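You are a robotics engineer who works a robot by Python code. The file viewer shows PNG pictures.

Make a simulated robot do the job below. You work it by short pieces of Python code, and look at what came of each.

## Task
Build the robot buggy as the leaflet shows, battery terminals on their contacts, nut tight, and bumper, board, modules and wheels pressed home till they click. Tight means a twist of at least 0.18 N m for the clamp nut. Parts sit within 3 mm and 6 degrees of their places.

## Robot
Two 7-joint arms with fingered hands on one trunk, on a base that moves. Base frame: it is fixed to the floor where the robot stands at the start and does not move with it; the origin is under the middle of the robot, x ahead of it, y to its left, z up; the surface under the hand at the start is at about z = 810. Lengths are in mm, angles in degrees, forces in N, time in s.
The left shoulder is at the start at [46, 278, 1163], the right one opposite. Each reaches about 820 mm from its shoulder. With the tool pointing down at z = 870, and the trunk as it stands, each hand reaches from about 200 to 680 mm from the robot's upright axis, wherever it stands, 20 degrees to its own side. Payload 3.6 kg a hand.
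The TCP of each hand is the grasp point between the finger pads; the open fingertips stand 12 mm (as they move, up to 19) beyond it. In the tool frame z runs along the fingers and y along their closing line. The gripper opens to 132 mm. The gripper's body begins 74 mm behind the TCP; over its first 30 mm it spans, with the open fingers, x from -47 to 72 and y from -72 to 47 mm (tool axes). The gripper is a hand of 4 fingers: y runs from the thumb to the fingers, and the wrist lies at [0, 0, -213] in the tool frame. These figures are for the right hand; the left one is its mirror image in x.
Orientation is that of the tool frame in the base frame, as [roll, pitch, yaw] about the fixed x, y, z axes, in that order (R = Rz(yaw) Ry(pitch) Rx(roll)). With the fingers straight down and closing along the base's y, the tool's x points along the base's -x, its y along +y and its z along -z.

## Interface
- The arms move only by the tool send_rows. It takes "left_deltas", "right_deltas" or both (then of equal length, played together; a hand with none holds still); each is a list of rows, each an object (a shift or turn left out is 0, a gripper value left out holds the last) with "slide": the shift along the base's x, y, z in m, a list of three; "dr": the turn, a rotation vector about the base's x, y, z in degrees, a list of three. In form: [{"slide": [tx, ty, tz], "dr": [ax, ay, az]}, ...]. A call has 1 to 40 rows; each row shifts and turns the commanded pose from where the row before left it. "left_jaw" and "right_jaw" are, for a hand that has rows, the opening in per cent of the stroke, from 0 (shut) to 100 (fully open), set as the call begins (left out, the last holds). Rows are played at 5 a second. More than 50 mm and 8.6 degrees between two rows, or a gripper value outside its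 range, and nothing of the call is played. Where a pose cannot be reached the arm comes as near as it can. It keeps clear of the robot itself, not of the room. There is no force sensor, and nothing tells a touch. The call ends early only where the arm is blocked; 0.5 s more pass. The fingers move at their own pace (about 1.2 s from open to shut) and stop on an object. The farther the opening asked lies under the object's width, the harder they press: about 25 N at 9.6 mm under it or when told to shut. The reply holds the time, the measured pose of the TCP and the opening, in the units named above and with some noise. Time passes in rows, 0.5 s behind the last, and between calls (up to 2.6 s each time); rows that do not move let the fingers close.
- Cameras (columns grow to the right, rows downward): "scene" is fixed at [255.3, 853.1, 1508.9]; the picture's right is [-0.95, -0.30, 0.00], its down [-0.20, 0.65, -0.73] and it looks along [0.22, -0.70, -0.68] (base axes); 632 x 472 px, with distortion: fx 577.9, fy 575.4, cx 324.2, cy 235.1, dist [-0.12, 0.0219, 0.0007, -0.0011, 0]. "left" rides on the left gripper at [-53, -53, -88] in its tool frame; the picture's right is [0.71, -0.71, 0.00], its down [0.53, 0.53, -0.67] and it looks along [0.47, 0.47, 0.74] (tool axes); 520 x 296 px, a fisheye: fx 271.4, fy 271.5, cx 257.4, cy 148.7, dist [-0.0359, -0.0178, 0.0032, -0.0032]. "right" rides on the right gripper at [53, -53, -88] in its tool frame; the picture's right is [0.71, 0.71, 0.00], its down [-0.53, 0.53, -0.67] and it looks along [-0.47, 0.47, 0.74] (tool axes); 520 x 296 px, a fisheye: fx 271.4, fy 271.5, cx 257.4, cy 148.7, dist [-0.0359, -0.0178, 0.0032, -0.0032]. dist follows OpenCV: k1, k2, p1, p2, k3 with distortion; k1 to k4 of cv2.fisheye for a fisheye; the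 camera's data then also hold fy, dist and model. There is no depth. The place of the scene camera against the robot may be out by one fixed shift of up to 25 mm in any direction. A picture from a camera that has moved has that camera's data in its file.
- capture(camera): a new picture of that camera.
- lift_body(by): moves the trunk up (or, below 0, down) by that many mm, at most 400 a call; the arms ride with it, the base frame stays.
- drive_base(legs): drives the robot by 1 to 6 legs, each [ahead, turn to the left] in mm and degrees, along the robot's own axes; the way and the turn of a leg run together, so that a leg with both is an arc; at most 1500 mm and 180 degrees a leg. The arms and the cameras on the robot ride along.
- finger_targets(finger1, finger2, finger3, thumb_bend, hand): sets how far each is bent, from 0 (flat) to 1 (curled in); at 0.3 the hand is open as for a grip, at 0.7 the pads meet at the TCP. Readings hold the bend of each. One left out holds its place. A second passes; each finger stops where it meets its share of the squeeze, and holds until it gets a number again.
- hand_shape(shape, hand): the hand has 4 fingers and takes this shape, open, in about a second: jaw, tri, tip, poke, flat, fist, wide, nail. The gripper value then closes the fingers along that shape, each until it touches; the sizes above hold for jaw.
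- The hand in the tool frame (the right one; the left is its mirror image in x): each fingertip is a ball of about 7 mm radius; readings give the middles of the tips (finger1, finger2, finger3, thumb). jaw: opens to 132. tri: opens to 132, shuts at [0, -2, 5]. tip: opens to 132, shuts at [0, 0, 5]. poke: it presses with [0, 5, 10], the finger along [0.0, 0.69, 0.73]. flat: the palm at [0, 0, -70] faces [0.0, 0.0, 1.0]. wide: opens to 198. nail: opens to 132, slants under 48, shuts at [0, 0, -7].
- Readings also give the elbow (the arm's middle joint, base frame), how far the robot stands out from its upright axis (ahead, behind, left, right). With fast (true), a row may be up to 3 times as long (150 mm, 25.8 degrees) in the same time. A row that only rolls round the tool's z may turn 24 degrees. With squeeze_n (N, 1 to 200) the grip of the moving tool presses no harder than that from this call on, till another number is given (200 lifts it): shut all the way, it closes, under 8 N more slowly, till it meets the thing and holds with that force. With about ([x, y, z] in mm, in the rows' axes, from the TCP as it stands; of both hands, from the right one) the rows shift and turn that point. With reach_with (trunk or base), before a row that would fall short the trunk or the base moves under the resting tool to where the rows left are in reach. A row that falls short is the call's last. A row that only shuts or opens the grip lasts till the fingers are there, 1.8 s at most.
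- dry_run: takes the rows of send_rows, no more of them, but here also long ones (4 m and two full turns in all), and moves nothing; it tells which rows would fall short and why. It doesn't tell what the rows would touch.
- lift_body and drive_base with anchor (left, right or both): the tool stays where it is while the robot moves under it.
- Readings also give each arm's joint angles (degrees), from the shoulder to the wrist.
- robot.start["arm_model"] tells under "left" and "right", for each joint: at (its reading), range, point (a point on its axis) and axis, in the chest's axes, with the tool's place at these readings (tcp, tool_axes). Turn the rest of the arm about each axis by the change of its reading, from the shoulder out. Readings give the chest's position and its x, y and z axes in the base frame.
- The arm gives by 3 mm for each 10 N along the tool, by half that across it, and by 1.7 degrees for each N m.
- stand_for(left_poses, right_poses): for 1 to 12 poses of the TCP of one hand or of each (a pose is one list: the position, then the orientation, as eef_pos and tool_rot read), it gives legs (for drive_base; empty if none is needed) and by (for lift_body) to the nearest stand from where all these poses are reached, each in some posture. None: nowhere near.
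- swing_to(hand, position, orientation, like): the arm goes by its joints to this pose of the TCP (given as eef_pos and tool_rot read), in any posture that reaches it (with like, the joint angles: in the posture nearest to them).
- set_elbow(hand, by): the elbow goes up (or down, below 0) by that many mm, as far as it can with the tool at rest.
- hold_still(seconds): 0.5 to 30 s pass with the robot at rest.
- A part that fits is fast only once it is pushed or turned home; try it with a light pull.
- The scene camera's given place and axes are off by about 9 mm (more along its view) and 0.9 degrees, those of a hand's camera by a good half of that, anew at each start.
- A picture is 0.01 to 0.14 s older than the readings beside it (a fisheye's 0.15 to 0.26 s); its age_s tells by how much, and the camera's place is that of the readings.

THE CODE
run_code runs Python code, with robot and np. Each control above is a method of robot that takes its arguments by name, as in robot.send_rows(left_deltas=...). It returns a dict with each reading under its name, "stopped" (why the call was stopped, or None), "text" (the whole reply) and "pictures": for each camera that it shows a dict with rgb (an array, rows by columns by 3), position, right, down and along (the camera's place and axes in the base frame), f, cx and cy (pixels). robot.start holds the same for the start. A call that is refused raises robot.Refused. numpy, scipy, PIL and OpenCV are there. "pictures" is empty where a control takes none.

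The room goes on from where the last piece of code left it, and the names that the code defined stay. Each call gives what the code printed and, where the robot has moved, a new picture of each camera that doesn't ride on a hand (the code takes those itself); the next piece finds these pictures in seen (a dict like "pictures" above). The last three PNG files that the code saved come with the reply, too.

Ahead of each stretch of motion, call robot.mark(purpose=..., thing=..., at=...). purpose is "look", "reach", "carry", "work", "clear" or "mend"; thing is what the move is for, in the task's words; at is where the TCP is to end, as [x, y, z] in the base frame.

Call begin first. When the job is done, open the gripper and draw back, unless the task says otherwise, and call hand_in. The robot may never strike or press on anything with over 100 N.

Request:
begin()

```text
The code runs in /workdir/runs/start0.
clock: 0.0
left_eef_pos: [411.3, 387.6, 1137.0]
left_tool_rot: [-179.9, 0.1, -180.0]
left_opening: 131.6
left_shape: jaw
left_bend: [0.3, 0.3, 0.3, 0.3]
left_fingertips: [[-73.3, -0.2, 5.2], [0.2, 72.8, 5.1], [73.6, -0.2, 5.5], [0.1, -72.5, 5.4]]
left_joint angles: [75.5, 80.9, -40.0, 101.4, -74.9, 115.2, -47.1]
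left_elbow: [202.6, 539.4, 1222.8]
right_eef_pos: [418.7, -4.4, 1098.2]
right_tool_rot: [180.0, 0.0, 180.0]
right_opening: 131.8
right_shape: jaw
right_bend: [0.3, 0.3, 0.3, 0.3]
right_fingertips: [[72.2, 0.1, 4.9], [1.3, 71.9, 5.3], [-71.3, 0.4, 5.0], [0.6, -72.8, 4.6]]
right_joint angles: [92.8, 20.0, -47.7, 84.9, 89.6, -115.2, -6.7]
right_elbow: [357.5, -260.5, 1192.8]
trunk travel left (down, up): [-425.0, 251.0]
robot x, y, heading: [-4.8, 1.2, -0.3]
stands out: [499.0, 250.0, 612.0, 347.0]
chest position: [7.6, 1.0, 1147.1]
chest axes: [[0.9996, 0.0, -0.0295], [0.0, 1.0, -0.0001], [0.0295, 0.0001, 0.9996]]
at 0 s; pictures: scene
```

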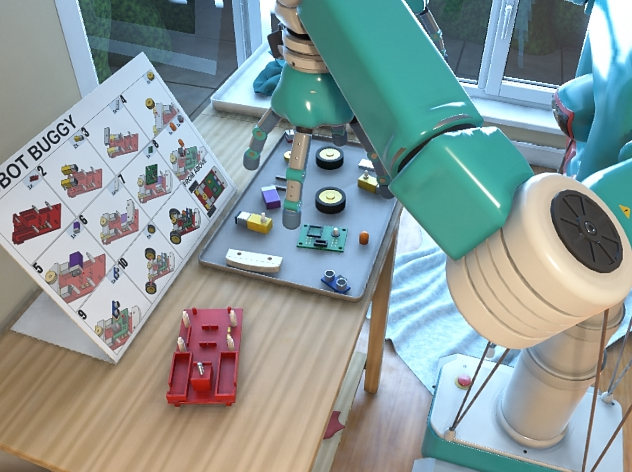

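```python
from PIL import Image
import cv2, json
print(robot.start.keys())
print(robot.start['arm_model'])
pics={}
for c in ['scene','left','right']:
    r=robot.capture(camera=c)
    p=r['pictures'][c]
    pics[c]=p
    print({k:v for k,v in p.items() if k!='rgb'})
    im=Image.fromarray(p['rgb'])
    im.resize((im.width*3,im.height*3),Image.LANCZOS).save(c+'.png')
```

```text
dict_keys(['stopped', 'text', 'clock', 'left_eef_pos', 'left_tool_rot', 'left_opening', 'left_shape', 'left_bend', 'left_fingertips', 'left_joint angles', 'left_elbow', 'right_eef_pos', 'right_tool_rot', 'right_opening', 'right_shape', 'right_bend', 'right_fingertips', 'right_joint angles', 'right_elbow', 'trunk travel left (down, up)', 'robot x, y, heading', 'stands out', 'chest position', 'chest axes', 'pictures', 'arm_model'])
{'left': {'at': [75.5, 80.9, -40.02, 101.45, -74.93, 115.23, -47.1], 'range': [[-66.0, 170.0], [-23.0, 147.0], [-147.0, 147.0], [2.0, 144.0], [-164.0, 164.0], [-115.0, 115.0], [-172.0, 172.0]], 'point': [[18.9, 214.5, 1.5], [38.4, 278.1, 15.9], [78.5, 361.3, 30.8], [193.9, 542.5, 79.9], [270.4, 508.5, 128.3], [397.6, 387.9, 215.6], [399.2, 387.9, 160.6]], 'axis': [[0.0003, -0.9553, -0.2956], [0.2496, -0.2862, 0.9251], [-0.4286, -0.8893, -0.1595], [0.5045, -0.0892, -0.8588], [-0.6495, 0.6161, -0.4456], [0.6805, 0.7325, 0.0209], [-0.03, -0.0006, 0.9996]], 'slides': [False, False, False, False, False, False, False], 'tcp': [404.0, 388.0, 2.8], 'tool_axes': [[-0.9996, 0.0001, -0.03], [0.0001, 1.0, 0.0006], [0.03, 0.0006, -0.9996]]}, 'right': {'at': [92.78, 19.98, -47.74, 84.87, 89.59, -115.2, -6.67], 'range': [[-66.0, 170.0], [-23.0, 147.0], [-147.0, 147.0], [2.0, 144.0], [-164.0, 164.0], [-115.0, 115.0], [-172.0, 172.0]], 'point': [[18.9, -214.6, 1.5], [39.0, -276.4, 21.6],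 [132.3, -279.5, 27.4], [350.3, -260.1, 53.2], [387.8, -180.6, 93.4], [405.8, -4.6, 177.4], [407.5, -4.6, 122.4]], 'axis': [[-0.0003, -0.9554, 0.2955], [0.0494, -0.2951, -0.9542], [0.9976, -0.0322, 0.0617], [-0.0695, -0.4237, 0.9031], [0.0922, 0.8987, 0.4287], [0.9928, -0.1161, 0.0298], [0.03, -0.0001, -0.9996]], 'slides': [False, False, False, False, False, False, False], 'tcp': [412.2, -4.6, -35.4], 'tool_axes': [[-0.9996, 0.0, -0.03], [0.0, 1.0, -0.0001], [0.03, -0.0001, -0.9996]]}}
{'position': array([ 255.3,  853.1, 1508.9]), 'right': array([-0.9534, -0.3016,  0.    ]), 'down': array([-0.2047,  0.6472, -0.7343]), 'along': array([ 0.2215, -0.7001, -0.6788]), 'f': 577.9, 'cx': 324.2, 'cy': 235.1, 'fy': 575.4, 'dist': array([-0.12  ,  0.0219,  0.0007, -0.0011,  0.    ]), 'model': 'radial', 'age_s': 0.054}
{'position': array([ 466.3,  334.8, 1225.1]), 'right': array([-7.074e-01, -7.068e-01,  2.000e-04]), 'down': array([-0.5257,  0.5265,  0.6681]), 'along': array([-0.4724,  0.4726, -0.744 ]), 'f': 271.4, 'cx': 257.4, 'cy': 148.7, 'fy': 271.5, 'dist': array([-0.0359, -0.0178,  0.0032, -0.0032]), 'model': 'fisheye', 'age_s': 0.21}
{'position': array([ 366.5,  -56. , 1184.8]), 'right': array([-7.072e-01,  7.070e-01,  3.000e-04]), 'down': array([0.5259, 0.5258, 0.6686]), 'along': array([ 0.4726,  0.4729, -0.7437]), 'f': 271.4, 'cx': 257.4, 'cy': 148.7, 'fy': 271.5, 'dist': array([-0.0359, -0.0178,  0.0032, -0.0032]), 'model': 'fisheye', 'age_s': 0.227}
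at 0 s; pictures: scene.png, left.png, right.png
```

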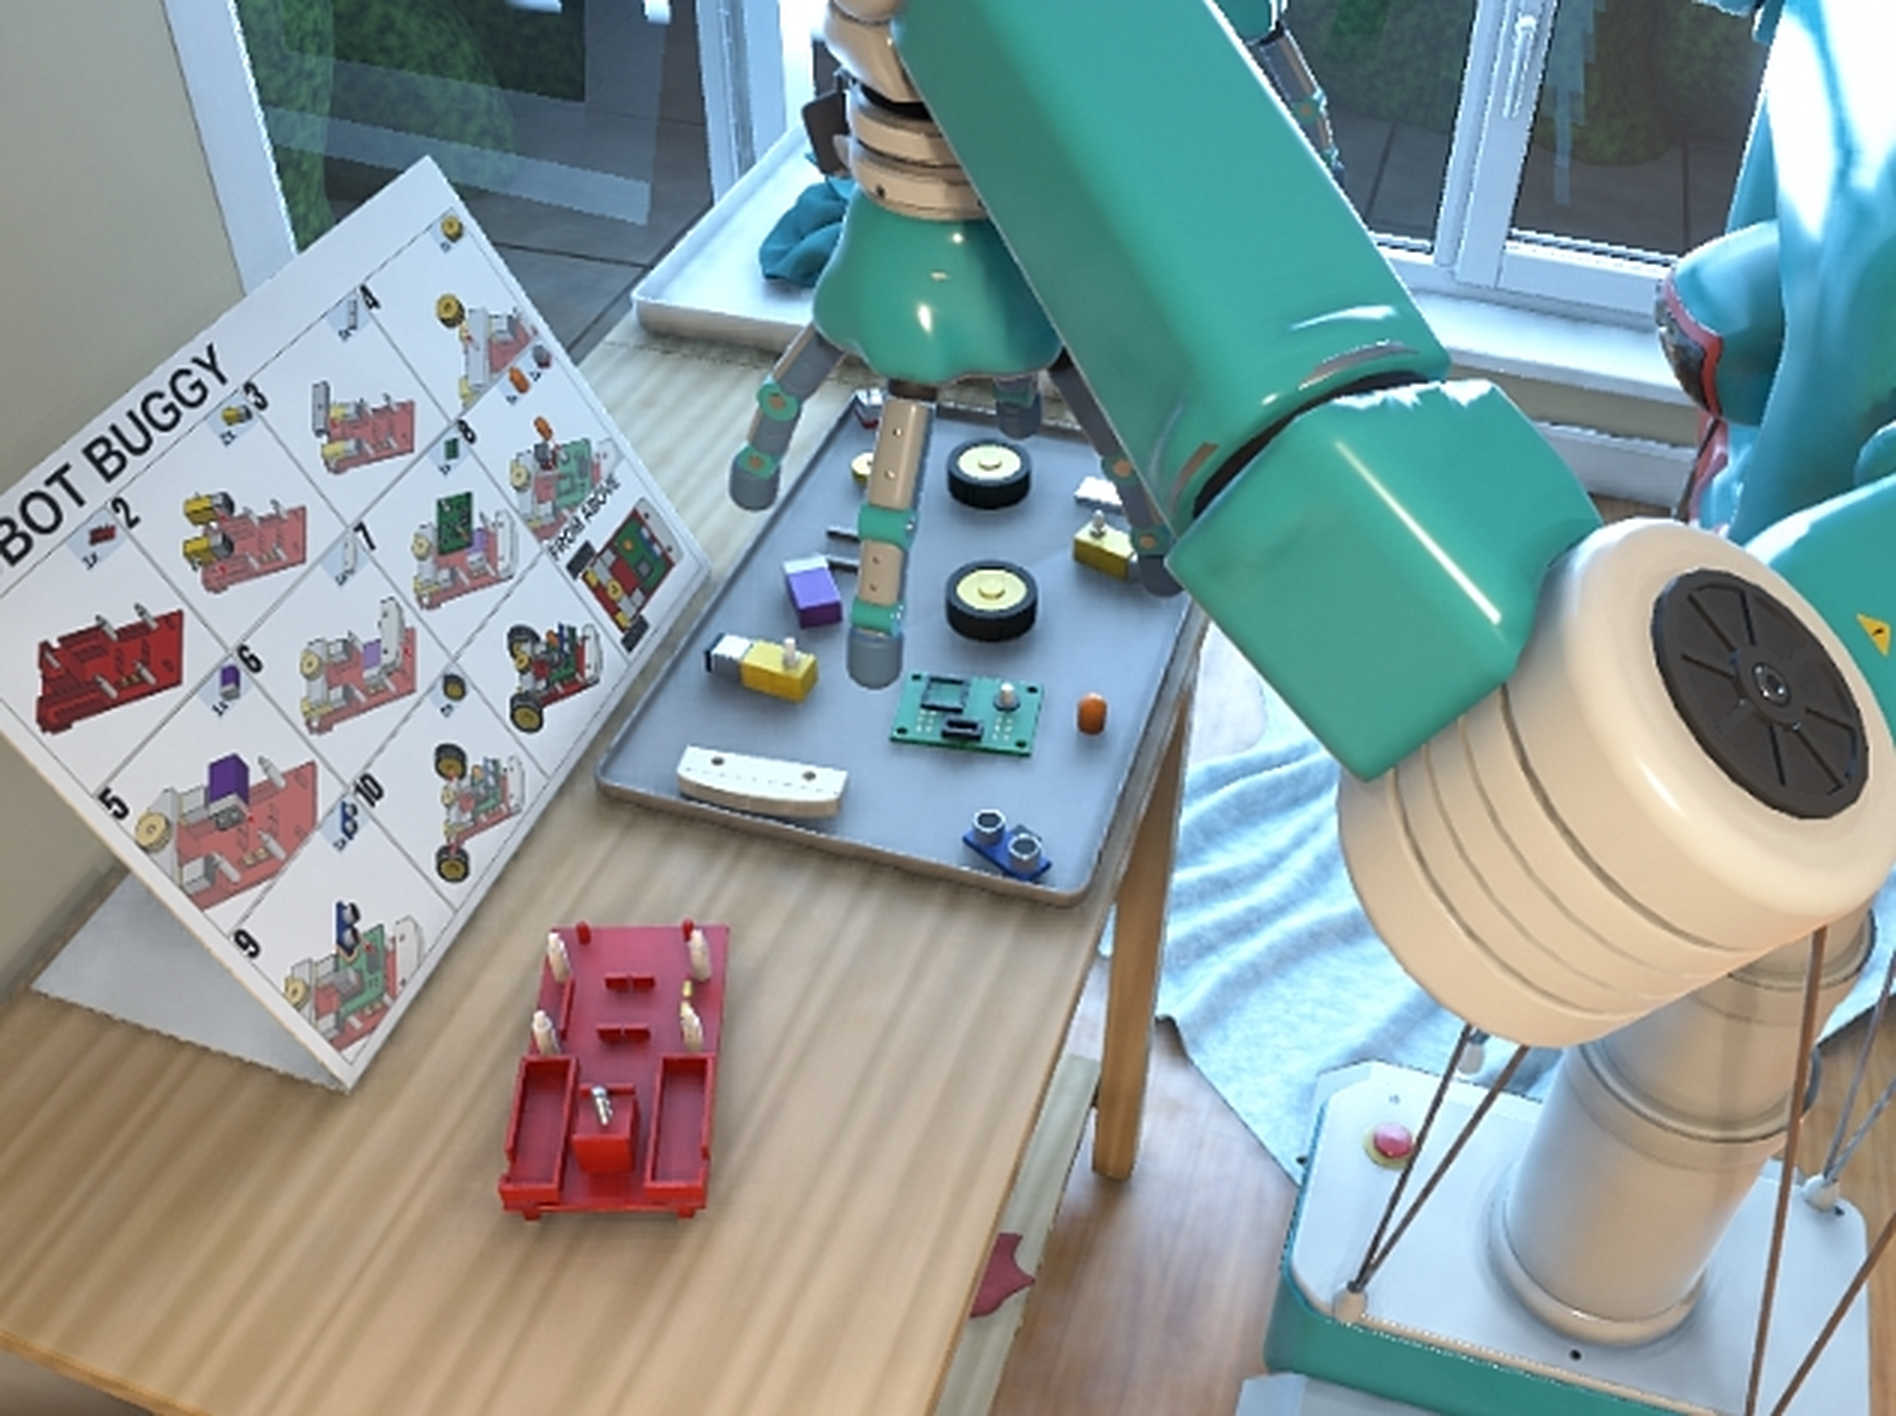

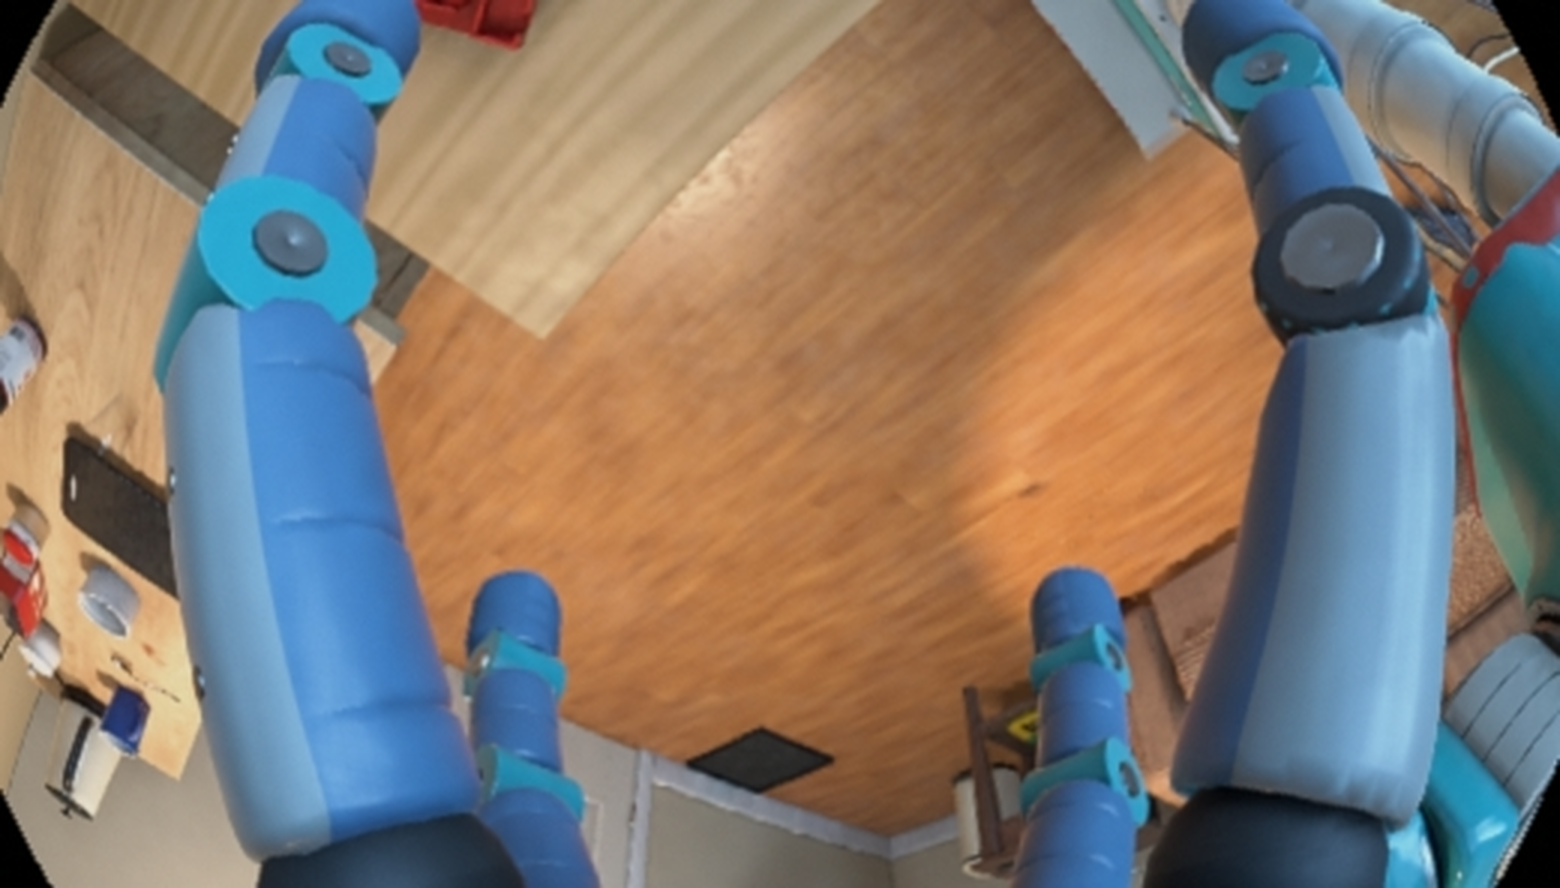

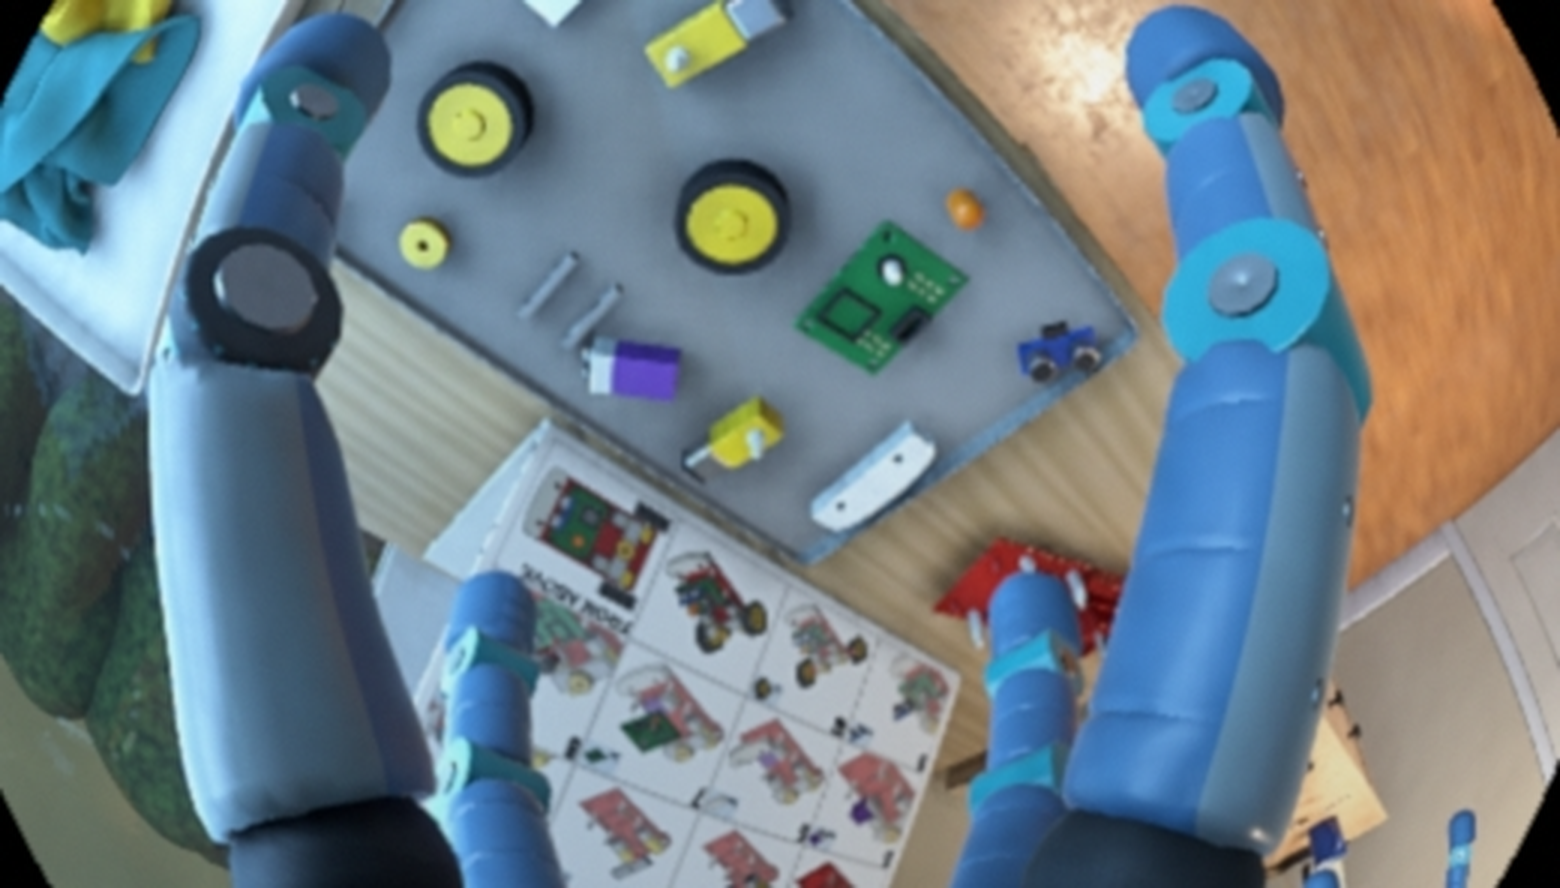

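```python
import time
from scipy.spatial.transform import Rotation as Rot
def project(p,P):
    P=np.asarray(P,float); sh=P.shape[:-1]
    d=P.reshape(-1,3)-p['position']
    x=d@p['right']; y=d@p['down']; z=d@p['along']
    k=p['dist']
    if p['model']=='fisheye':
        r=np.hypot(x,y)+1e-9; th=np.arctan2(r,z)
        td=th*(1+k[0]*th**2+k[1]*th**4+k[2]*th**6+k[3]*th**8)
        u=p['f']*td*x/r+p['cx']; v=p['fy']*td*y/r+p['cy']
    else:
        a=x/z;b=y/z;r2=a*a+b*b
        rad=1+k[0]*r2+k[1]*r2**2+k[4]*r2**3
        u=p['f']*(a*rad+2*k[2]*a*b+k[3]*(r2+2*a*a))+p['cx']
        v=p['fy']*(b*rad+k[2]*(r2+2*b*b)+2*k[3]*a*b)+p['cy']
    return np.stack([u,v],-1).reshape(sh+(2,))
def ray(p,uv):
    uv=np.asarray(uv,float).reshape(-1,2)
    a=(uv[:,0]-p['cx'])/p['f']; b=(uv[:,1]-p['cy'])/p['fy']; k=p['dist']
    if p['model']=='fisheye':
        td=np.hypot(a,b)+1e-12; th=td.copy()
        for i in range(20):
            f=th*(1+k[0]*th**2+k[1]*th**4+k[2]*th**6+k[3]*th**8)-td
            df=1+3*k[0]*th**2+5*k[1]*th**4+7*k[2]*th**6+9*k[3]*th**8
            th=th-f/df
        c=np.stack([np.sin(th)*a/td,np.sin(th)*b/td,np.cos(th)],-1)
    else:
        x=a.copy();y=b.copy()
        for i in range(30):
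            r2=x*x+y*y; rad=1+k[0]*r2+k[1]*r2**2+k[4]*r2**3
            x=(a-(2*k[2]*x*y+k[3]*(r2+2*x*x)))/rad
            y=(b-(k[2]*(r2+2*y*y)+2*k[3]*x*y))/rad
        c=np.stack([x,y,np.ones_like(x)],-1)
    d=c@np.array([p['right'],p['down'],p['along']])
    return d/np.linalg.norm(d,axis=1,keepdims=True)
def onz(p,uv,z):
    d=ray(p,uv); t=(z-p['position'][2])/d[:,2]
    return np.squeeze(p['position']+d*t[:,None])
def tri(obs):
    A=np.zeros((3,3));b=np.zeros(3)
    for p,uv in obs:
        d=ray(p,uv)[0]; M=np.eye(3)-np.outer(d,d); A+=M; b+=M@p['position']
    X=np.linalg.solve(A,b)
    return X,[np.round(project(p,X)-np.array(uv),1) for p,uv in obs]
def cap(c,n=6):
    ps=[robot.capture(camera=c)['pictures'][c] for i in range(n)]
    p=dict(ps[-1]); p['rgb']=np.mean([q['rgb'].astype(np.float32) for q in ps],0)
    for k in ['position','right','down','along']: p[k]=np.mean([q[k] for q in ps],0)
    return p
def save(a,name):
    Image.fromarray(np.clip(a,0,255).astype(np.uint8)).save(name)
def crop(p,x0,y0,x1,y1,s,name=None,grid=True):
    xs=(np.arange(int((x1-x0)*s))+0.5)/s+x0-0.5; ys=(np.arange(int((y1-y0)*s))+0.5)/s+y0-0.5
    X,Y=np.meshgrid(xs,ys)
    a=cv2.remap(p['rgb'].astype(np.float32),X.astype(np.float32),Y.astype(np.float32),cv2.INTER_LANCZOS4)
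    a=np.clip(a,0,255).astype(np.uint8).copy()
    if grid:
        st=10 if (x1-x0)<200 else 20
        for x in range(int(np.ceil(x0/st)*st),int(x1),st):
            X=int((x-x0+0.5)*s); cv2.line(a,(X,0),(X,8),(255,255,0),1); cv2.putText(a,str(x),(X-12,20),0,0.4,(255,255,0),1)
        for y in range(int(np.ceil(y0/st)*st),int(y1),st):
            Y=int((y-y0+0.5)*s); cv2.line(a,(0,Y),(8,Y),(255,255,0),1); cv2.putText(a,str(y),(10,Y+4),0,0.4,(255,255,0),1)
    if name: save(a,name)
    return a
def plane(p,O,U,V,w,h,s):
    O,U,V=map(lambda a:np.array(a,float),(O,U,V))
    a,b=np.meshgrid(np.arange(int(w*s))/s,np.arange(int(h*s))/s)
    uv=project(p,O+a[...,None]*U+b[...,None]*V).astype(np.float32)
    return np.clip(cv2.remap(p['rgb'].astype(np.float32),uv[...,0],uv[...,1],cv2.INTER_LANCZOS4),0,255).astype(np.uint8)
t=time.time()
S0=cap('scene',12); R0=cap('right',12); L0=cap('left',4)
print(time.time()-t, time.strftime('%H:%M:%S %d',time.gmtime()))
print(robot.capture(camera='scene')['clock'])
bl=onz(S0,[347/3-.5,1090/3-.5],810); br=onz(S0,[712/3-.5,575/3-.5],810)
print(bl,br)
print(tri([(S0,[347/3-.5,1090/3-.5]),(R0,[958/3-.5,678/3-.5])]))
print(tri([(S0,[712/3-.5,575/3-.5]),(R0,[547/3-.5,420/3-.5])]))
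crop(S0,0,40,250,370,5,'a.png')
crop(S0,150,290,260,420,10,'b.png')
crop(S0,190,120,410,310,7,'c.png')
```

```text
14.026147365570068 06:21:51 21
Traceback (most recent call last):
  File "code2", line 75, in <module>
    print(robot.capture(camera='scene')['clock'])
          ~~~~~~~~~~~~~~~~~~~~~~~~~~~~~^^^^^^^^^
KeyError: 'clock'
at 0 s; pictures: none, as the robot has not moved
```

```python
bl=onz(S0,[347/3-.5,1090/3-.5],810); br=onz(S0,[712/3-.5,575/3-.5],810)
print(bl,br)
print(tri([(S0,[347/3-.5,1090/3-.5]),(R0,[958/3-.5,678/3-.5])]))
print(tri([(S0,[712/3-.5,575/3-.5]),(R0,[547/3-.5,420/3-.5])]))
crop(S0,0,40,250,370,5,'a.png')
crop(S0,150,290,260,420,10,'b.png')
crop(S0,190,120,410,310,7,'c.png');
```

```text
[691.14446325 487.44333336 810.        ] [683.88035751  62.79681397 810.        ]
(array([685.0794384 , 490.50407613, 813.35247549]), [array([1.8, 1.4]), array([-0.8,  1. ])])
(array([683.07847608,  65.76535137, 813.46853813]), [array([-0.4, -0.4]), array([ 0.4, -0.5])])
at 0 s; pictures: a.png, b.png, c.png
```

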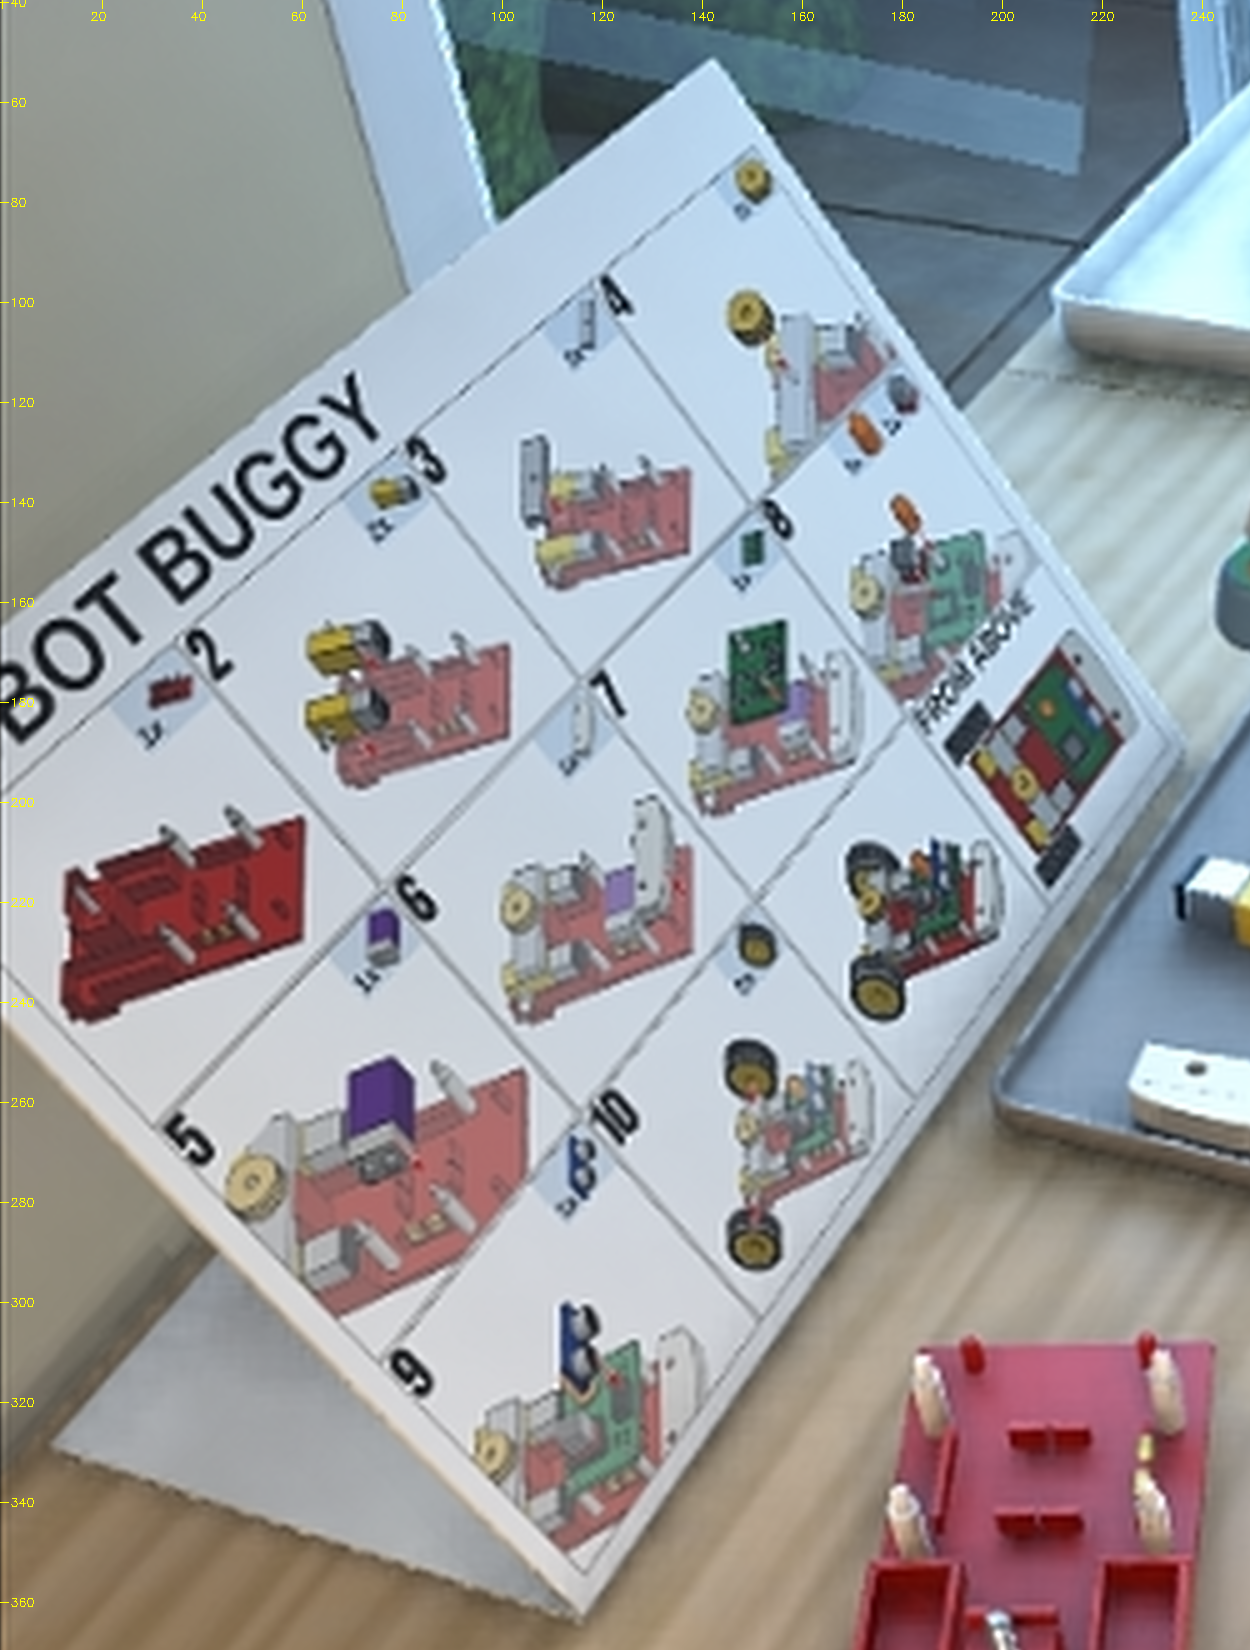

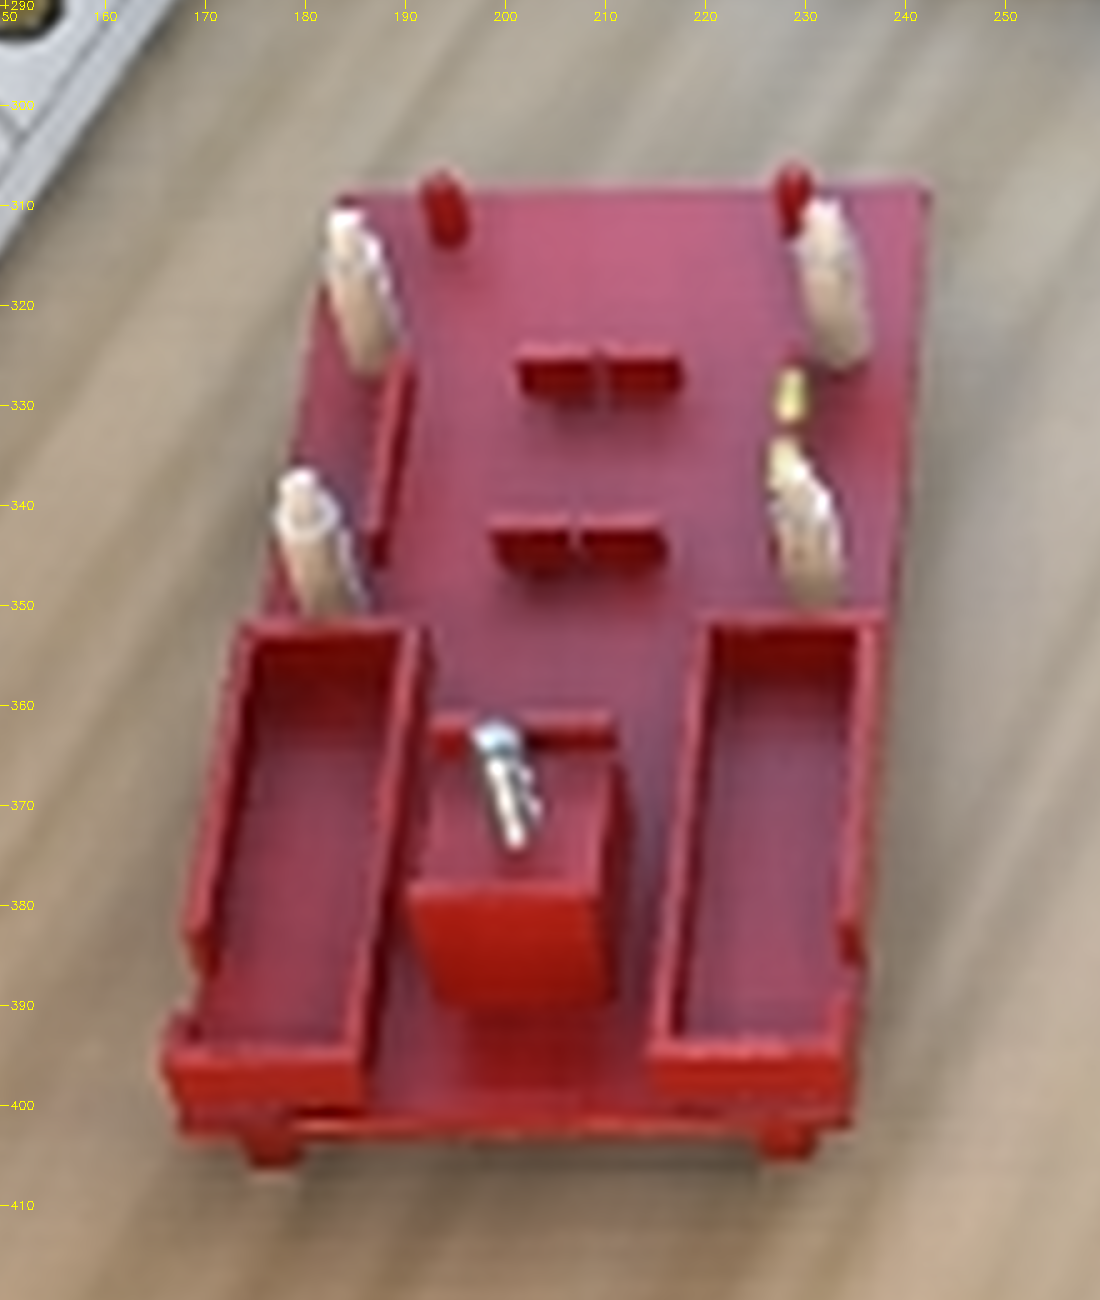

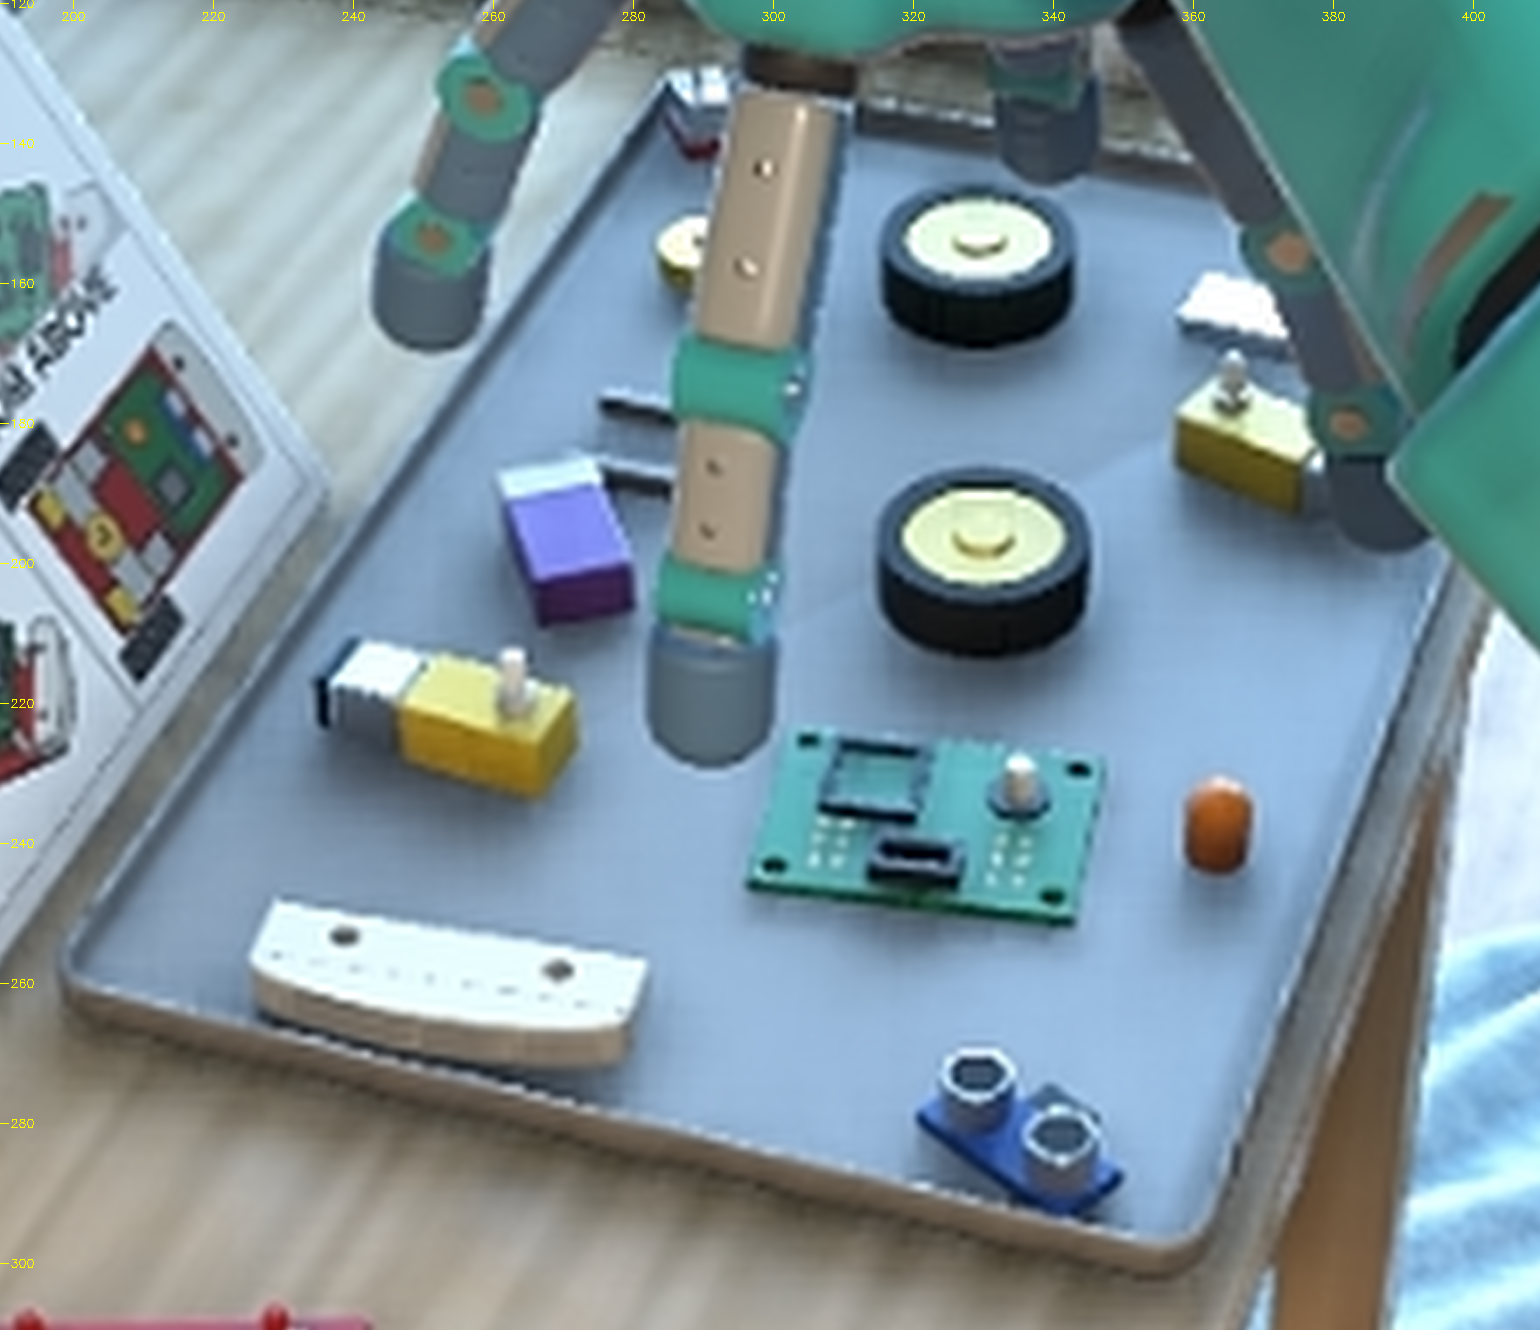

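```python
d=ray(S0,[142,51])[0]; t=(63-S0['position'][1])/d[1]; TR=S0['position']+t*d; print(TR)
BR=np.array([684,63,812.]); BL=np.array([689,489,812.])
U=(BR-BL)/np.linalg.norm(BR-BL); V=(BR-TR); H=np.linalg.norm(V); V/=H; print(H,V)
LO=BL-V*H; LU=U; LV=V
save(plane(S0,LO,U,V,430,H,4),'a.png')
save(plane(R0,LO,U,V,430,H,4),'b.png')
save(plane(R0,[720,330,815],[0,-1,0],[-1,0,0],560,400,3),'c.png')
```

```text
[ 833.51425456   63.         1084.37058073]
310.7092621142767 [-0.48120308  0.         -0.87660915]
at 0 s; pictures: a.png, b.png, c.png
```

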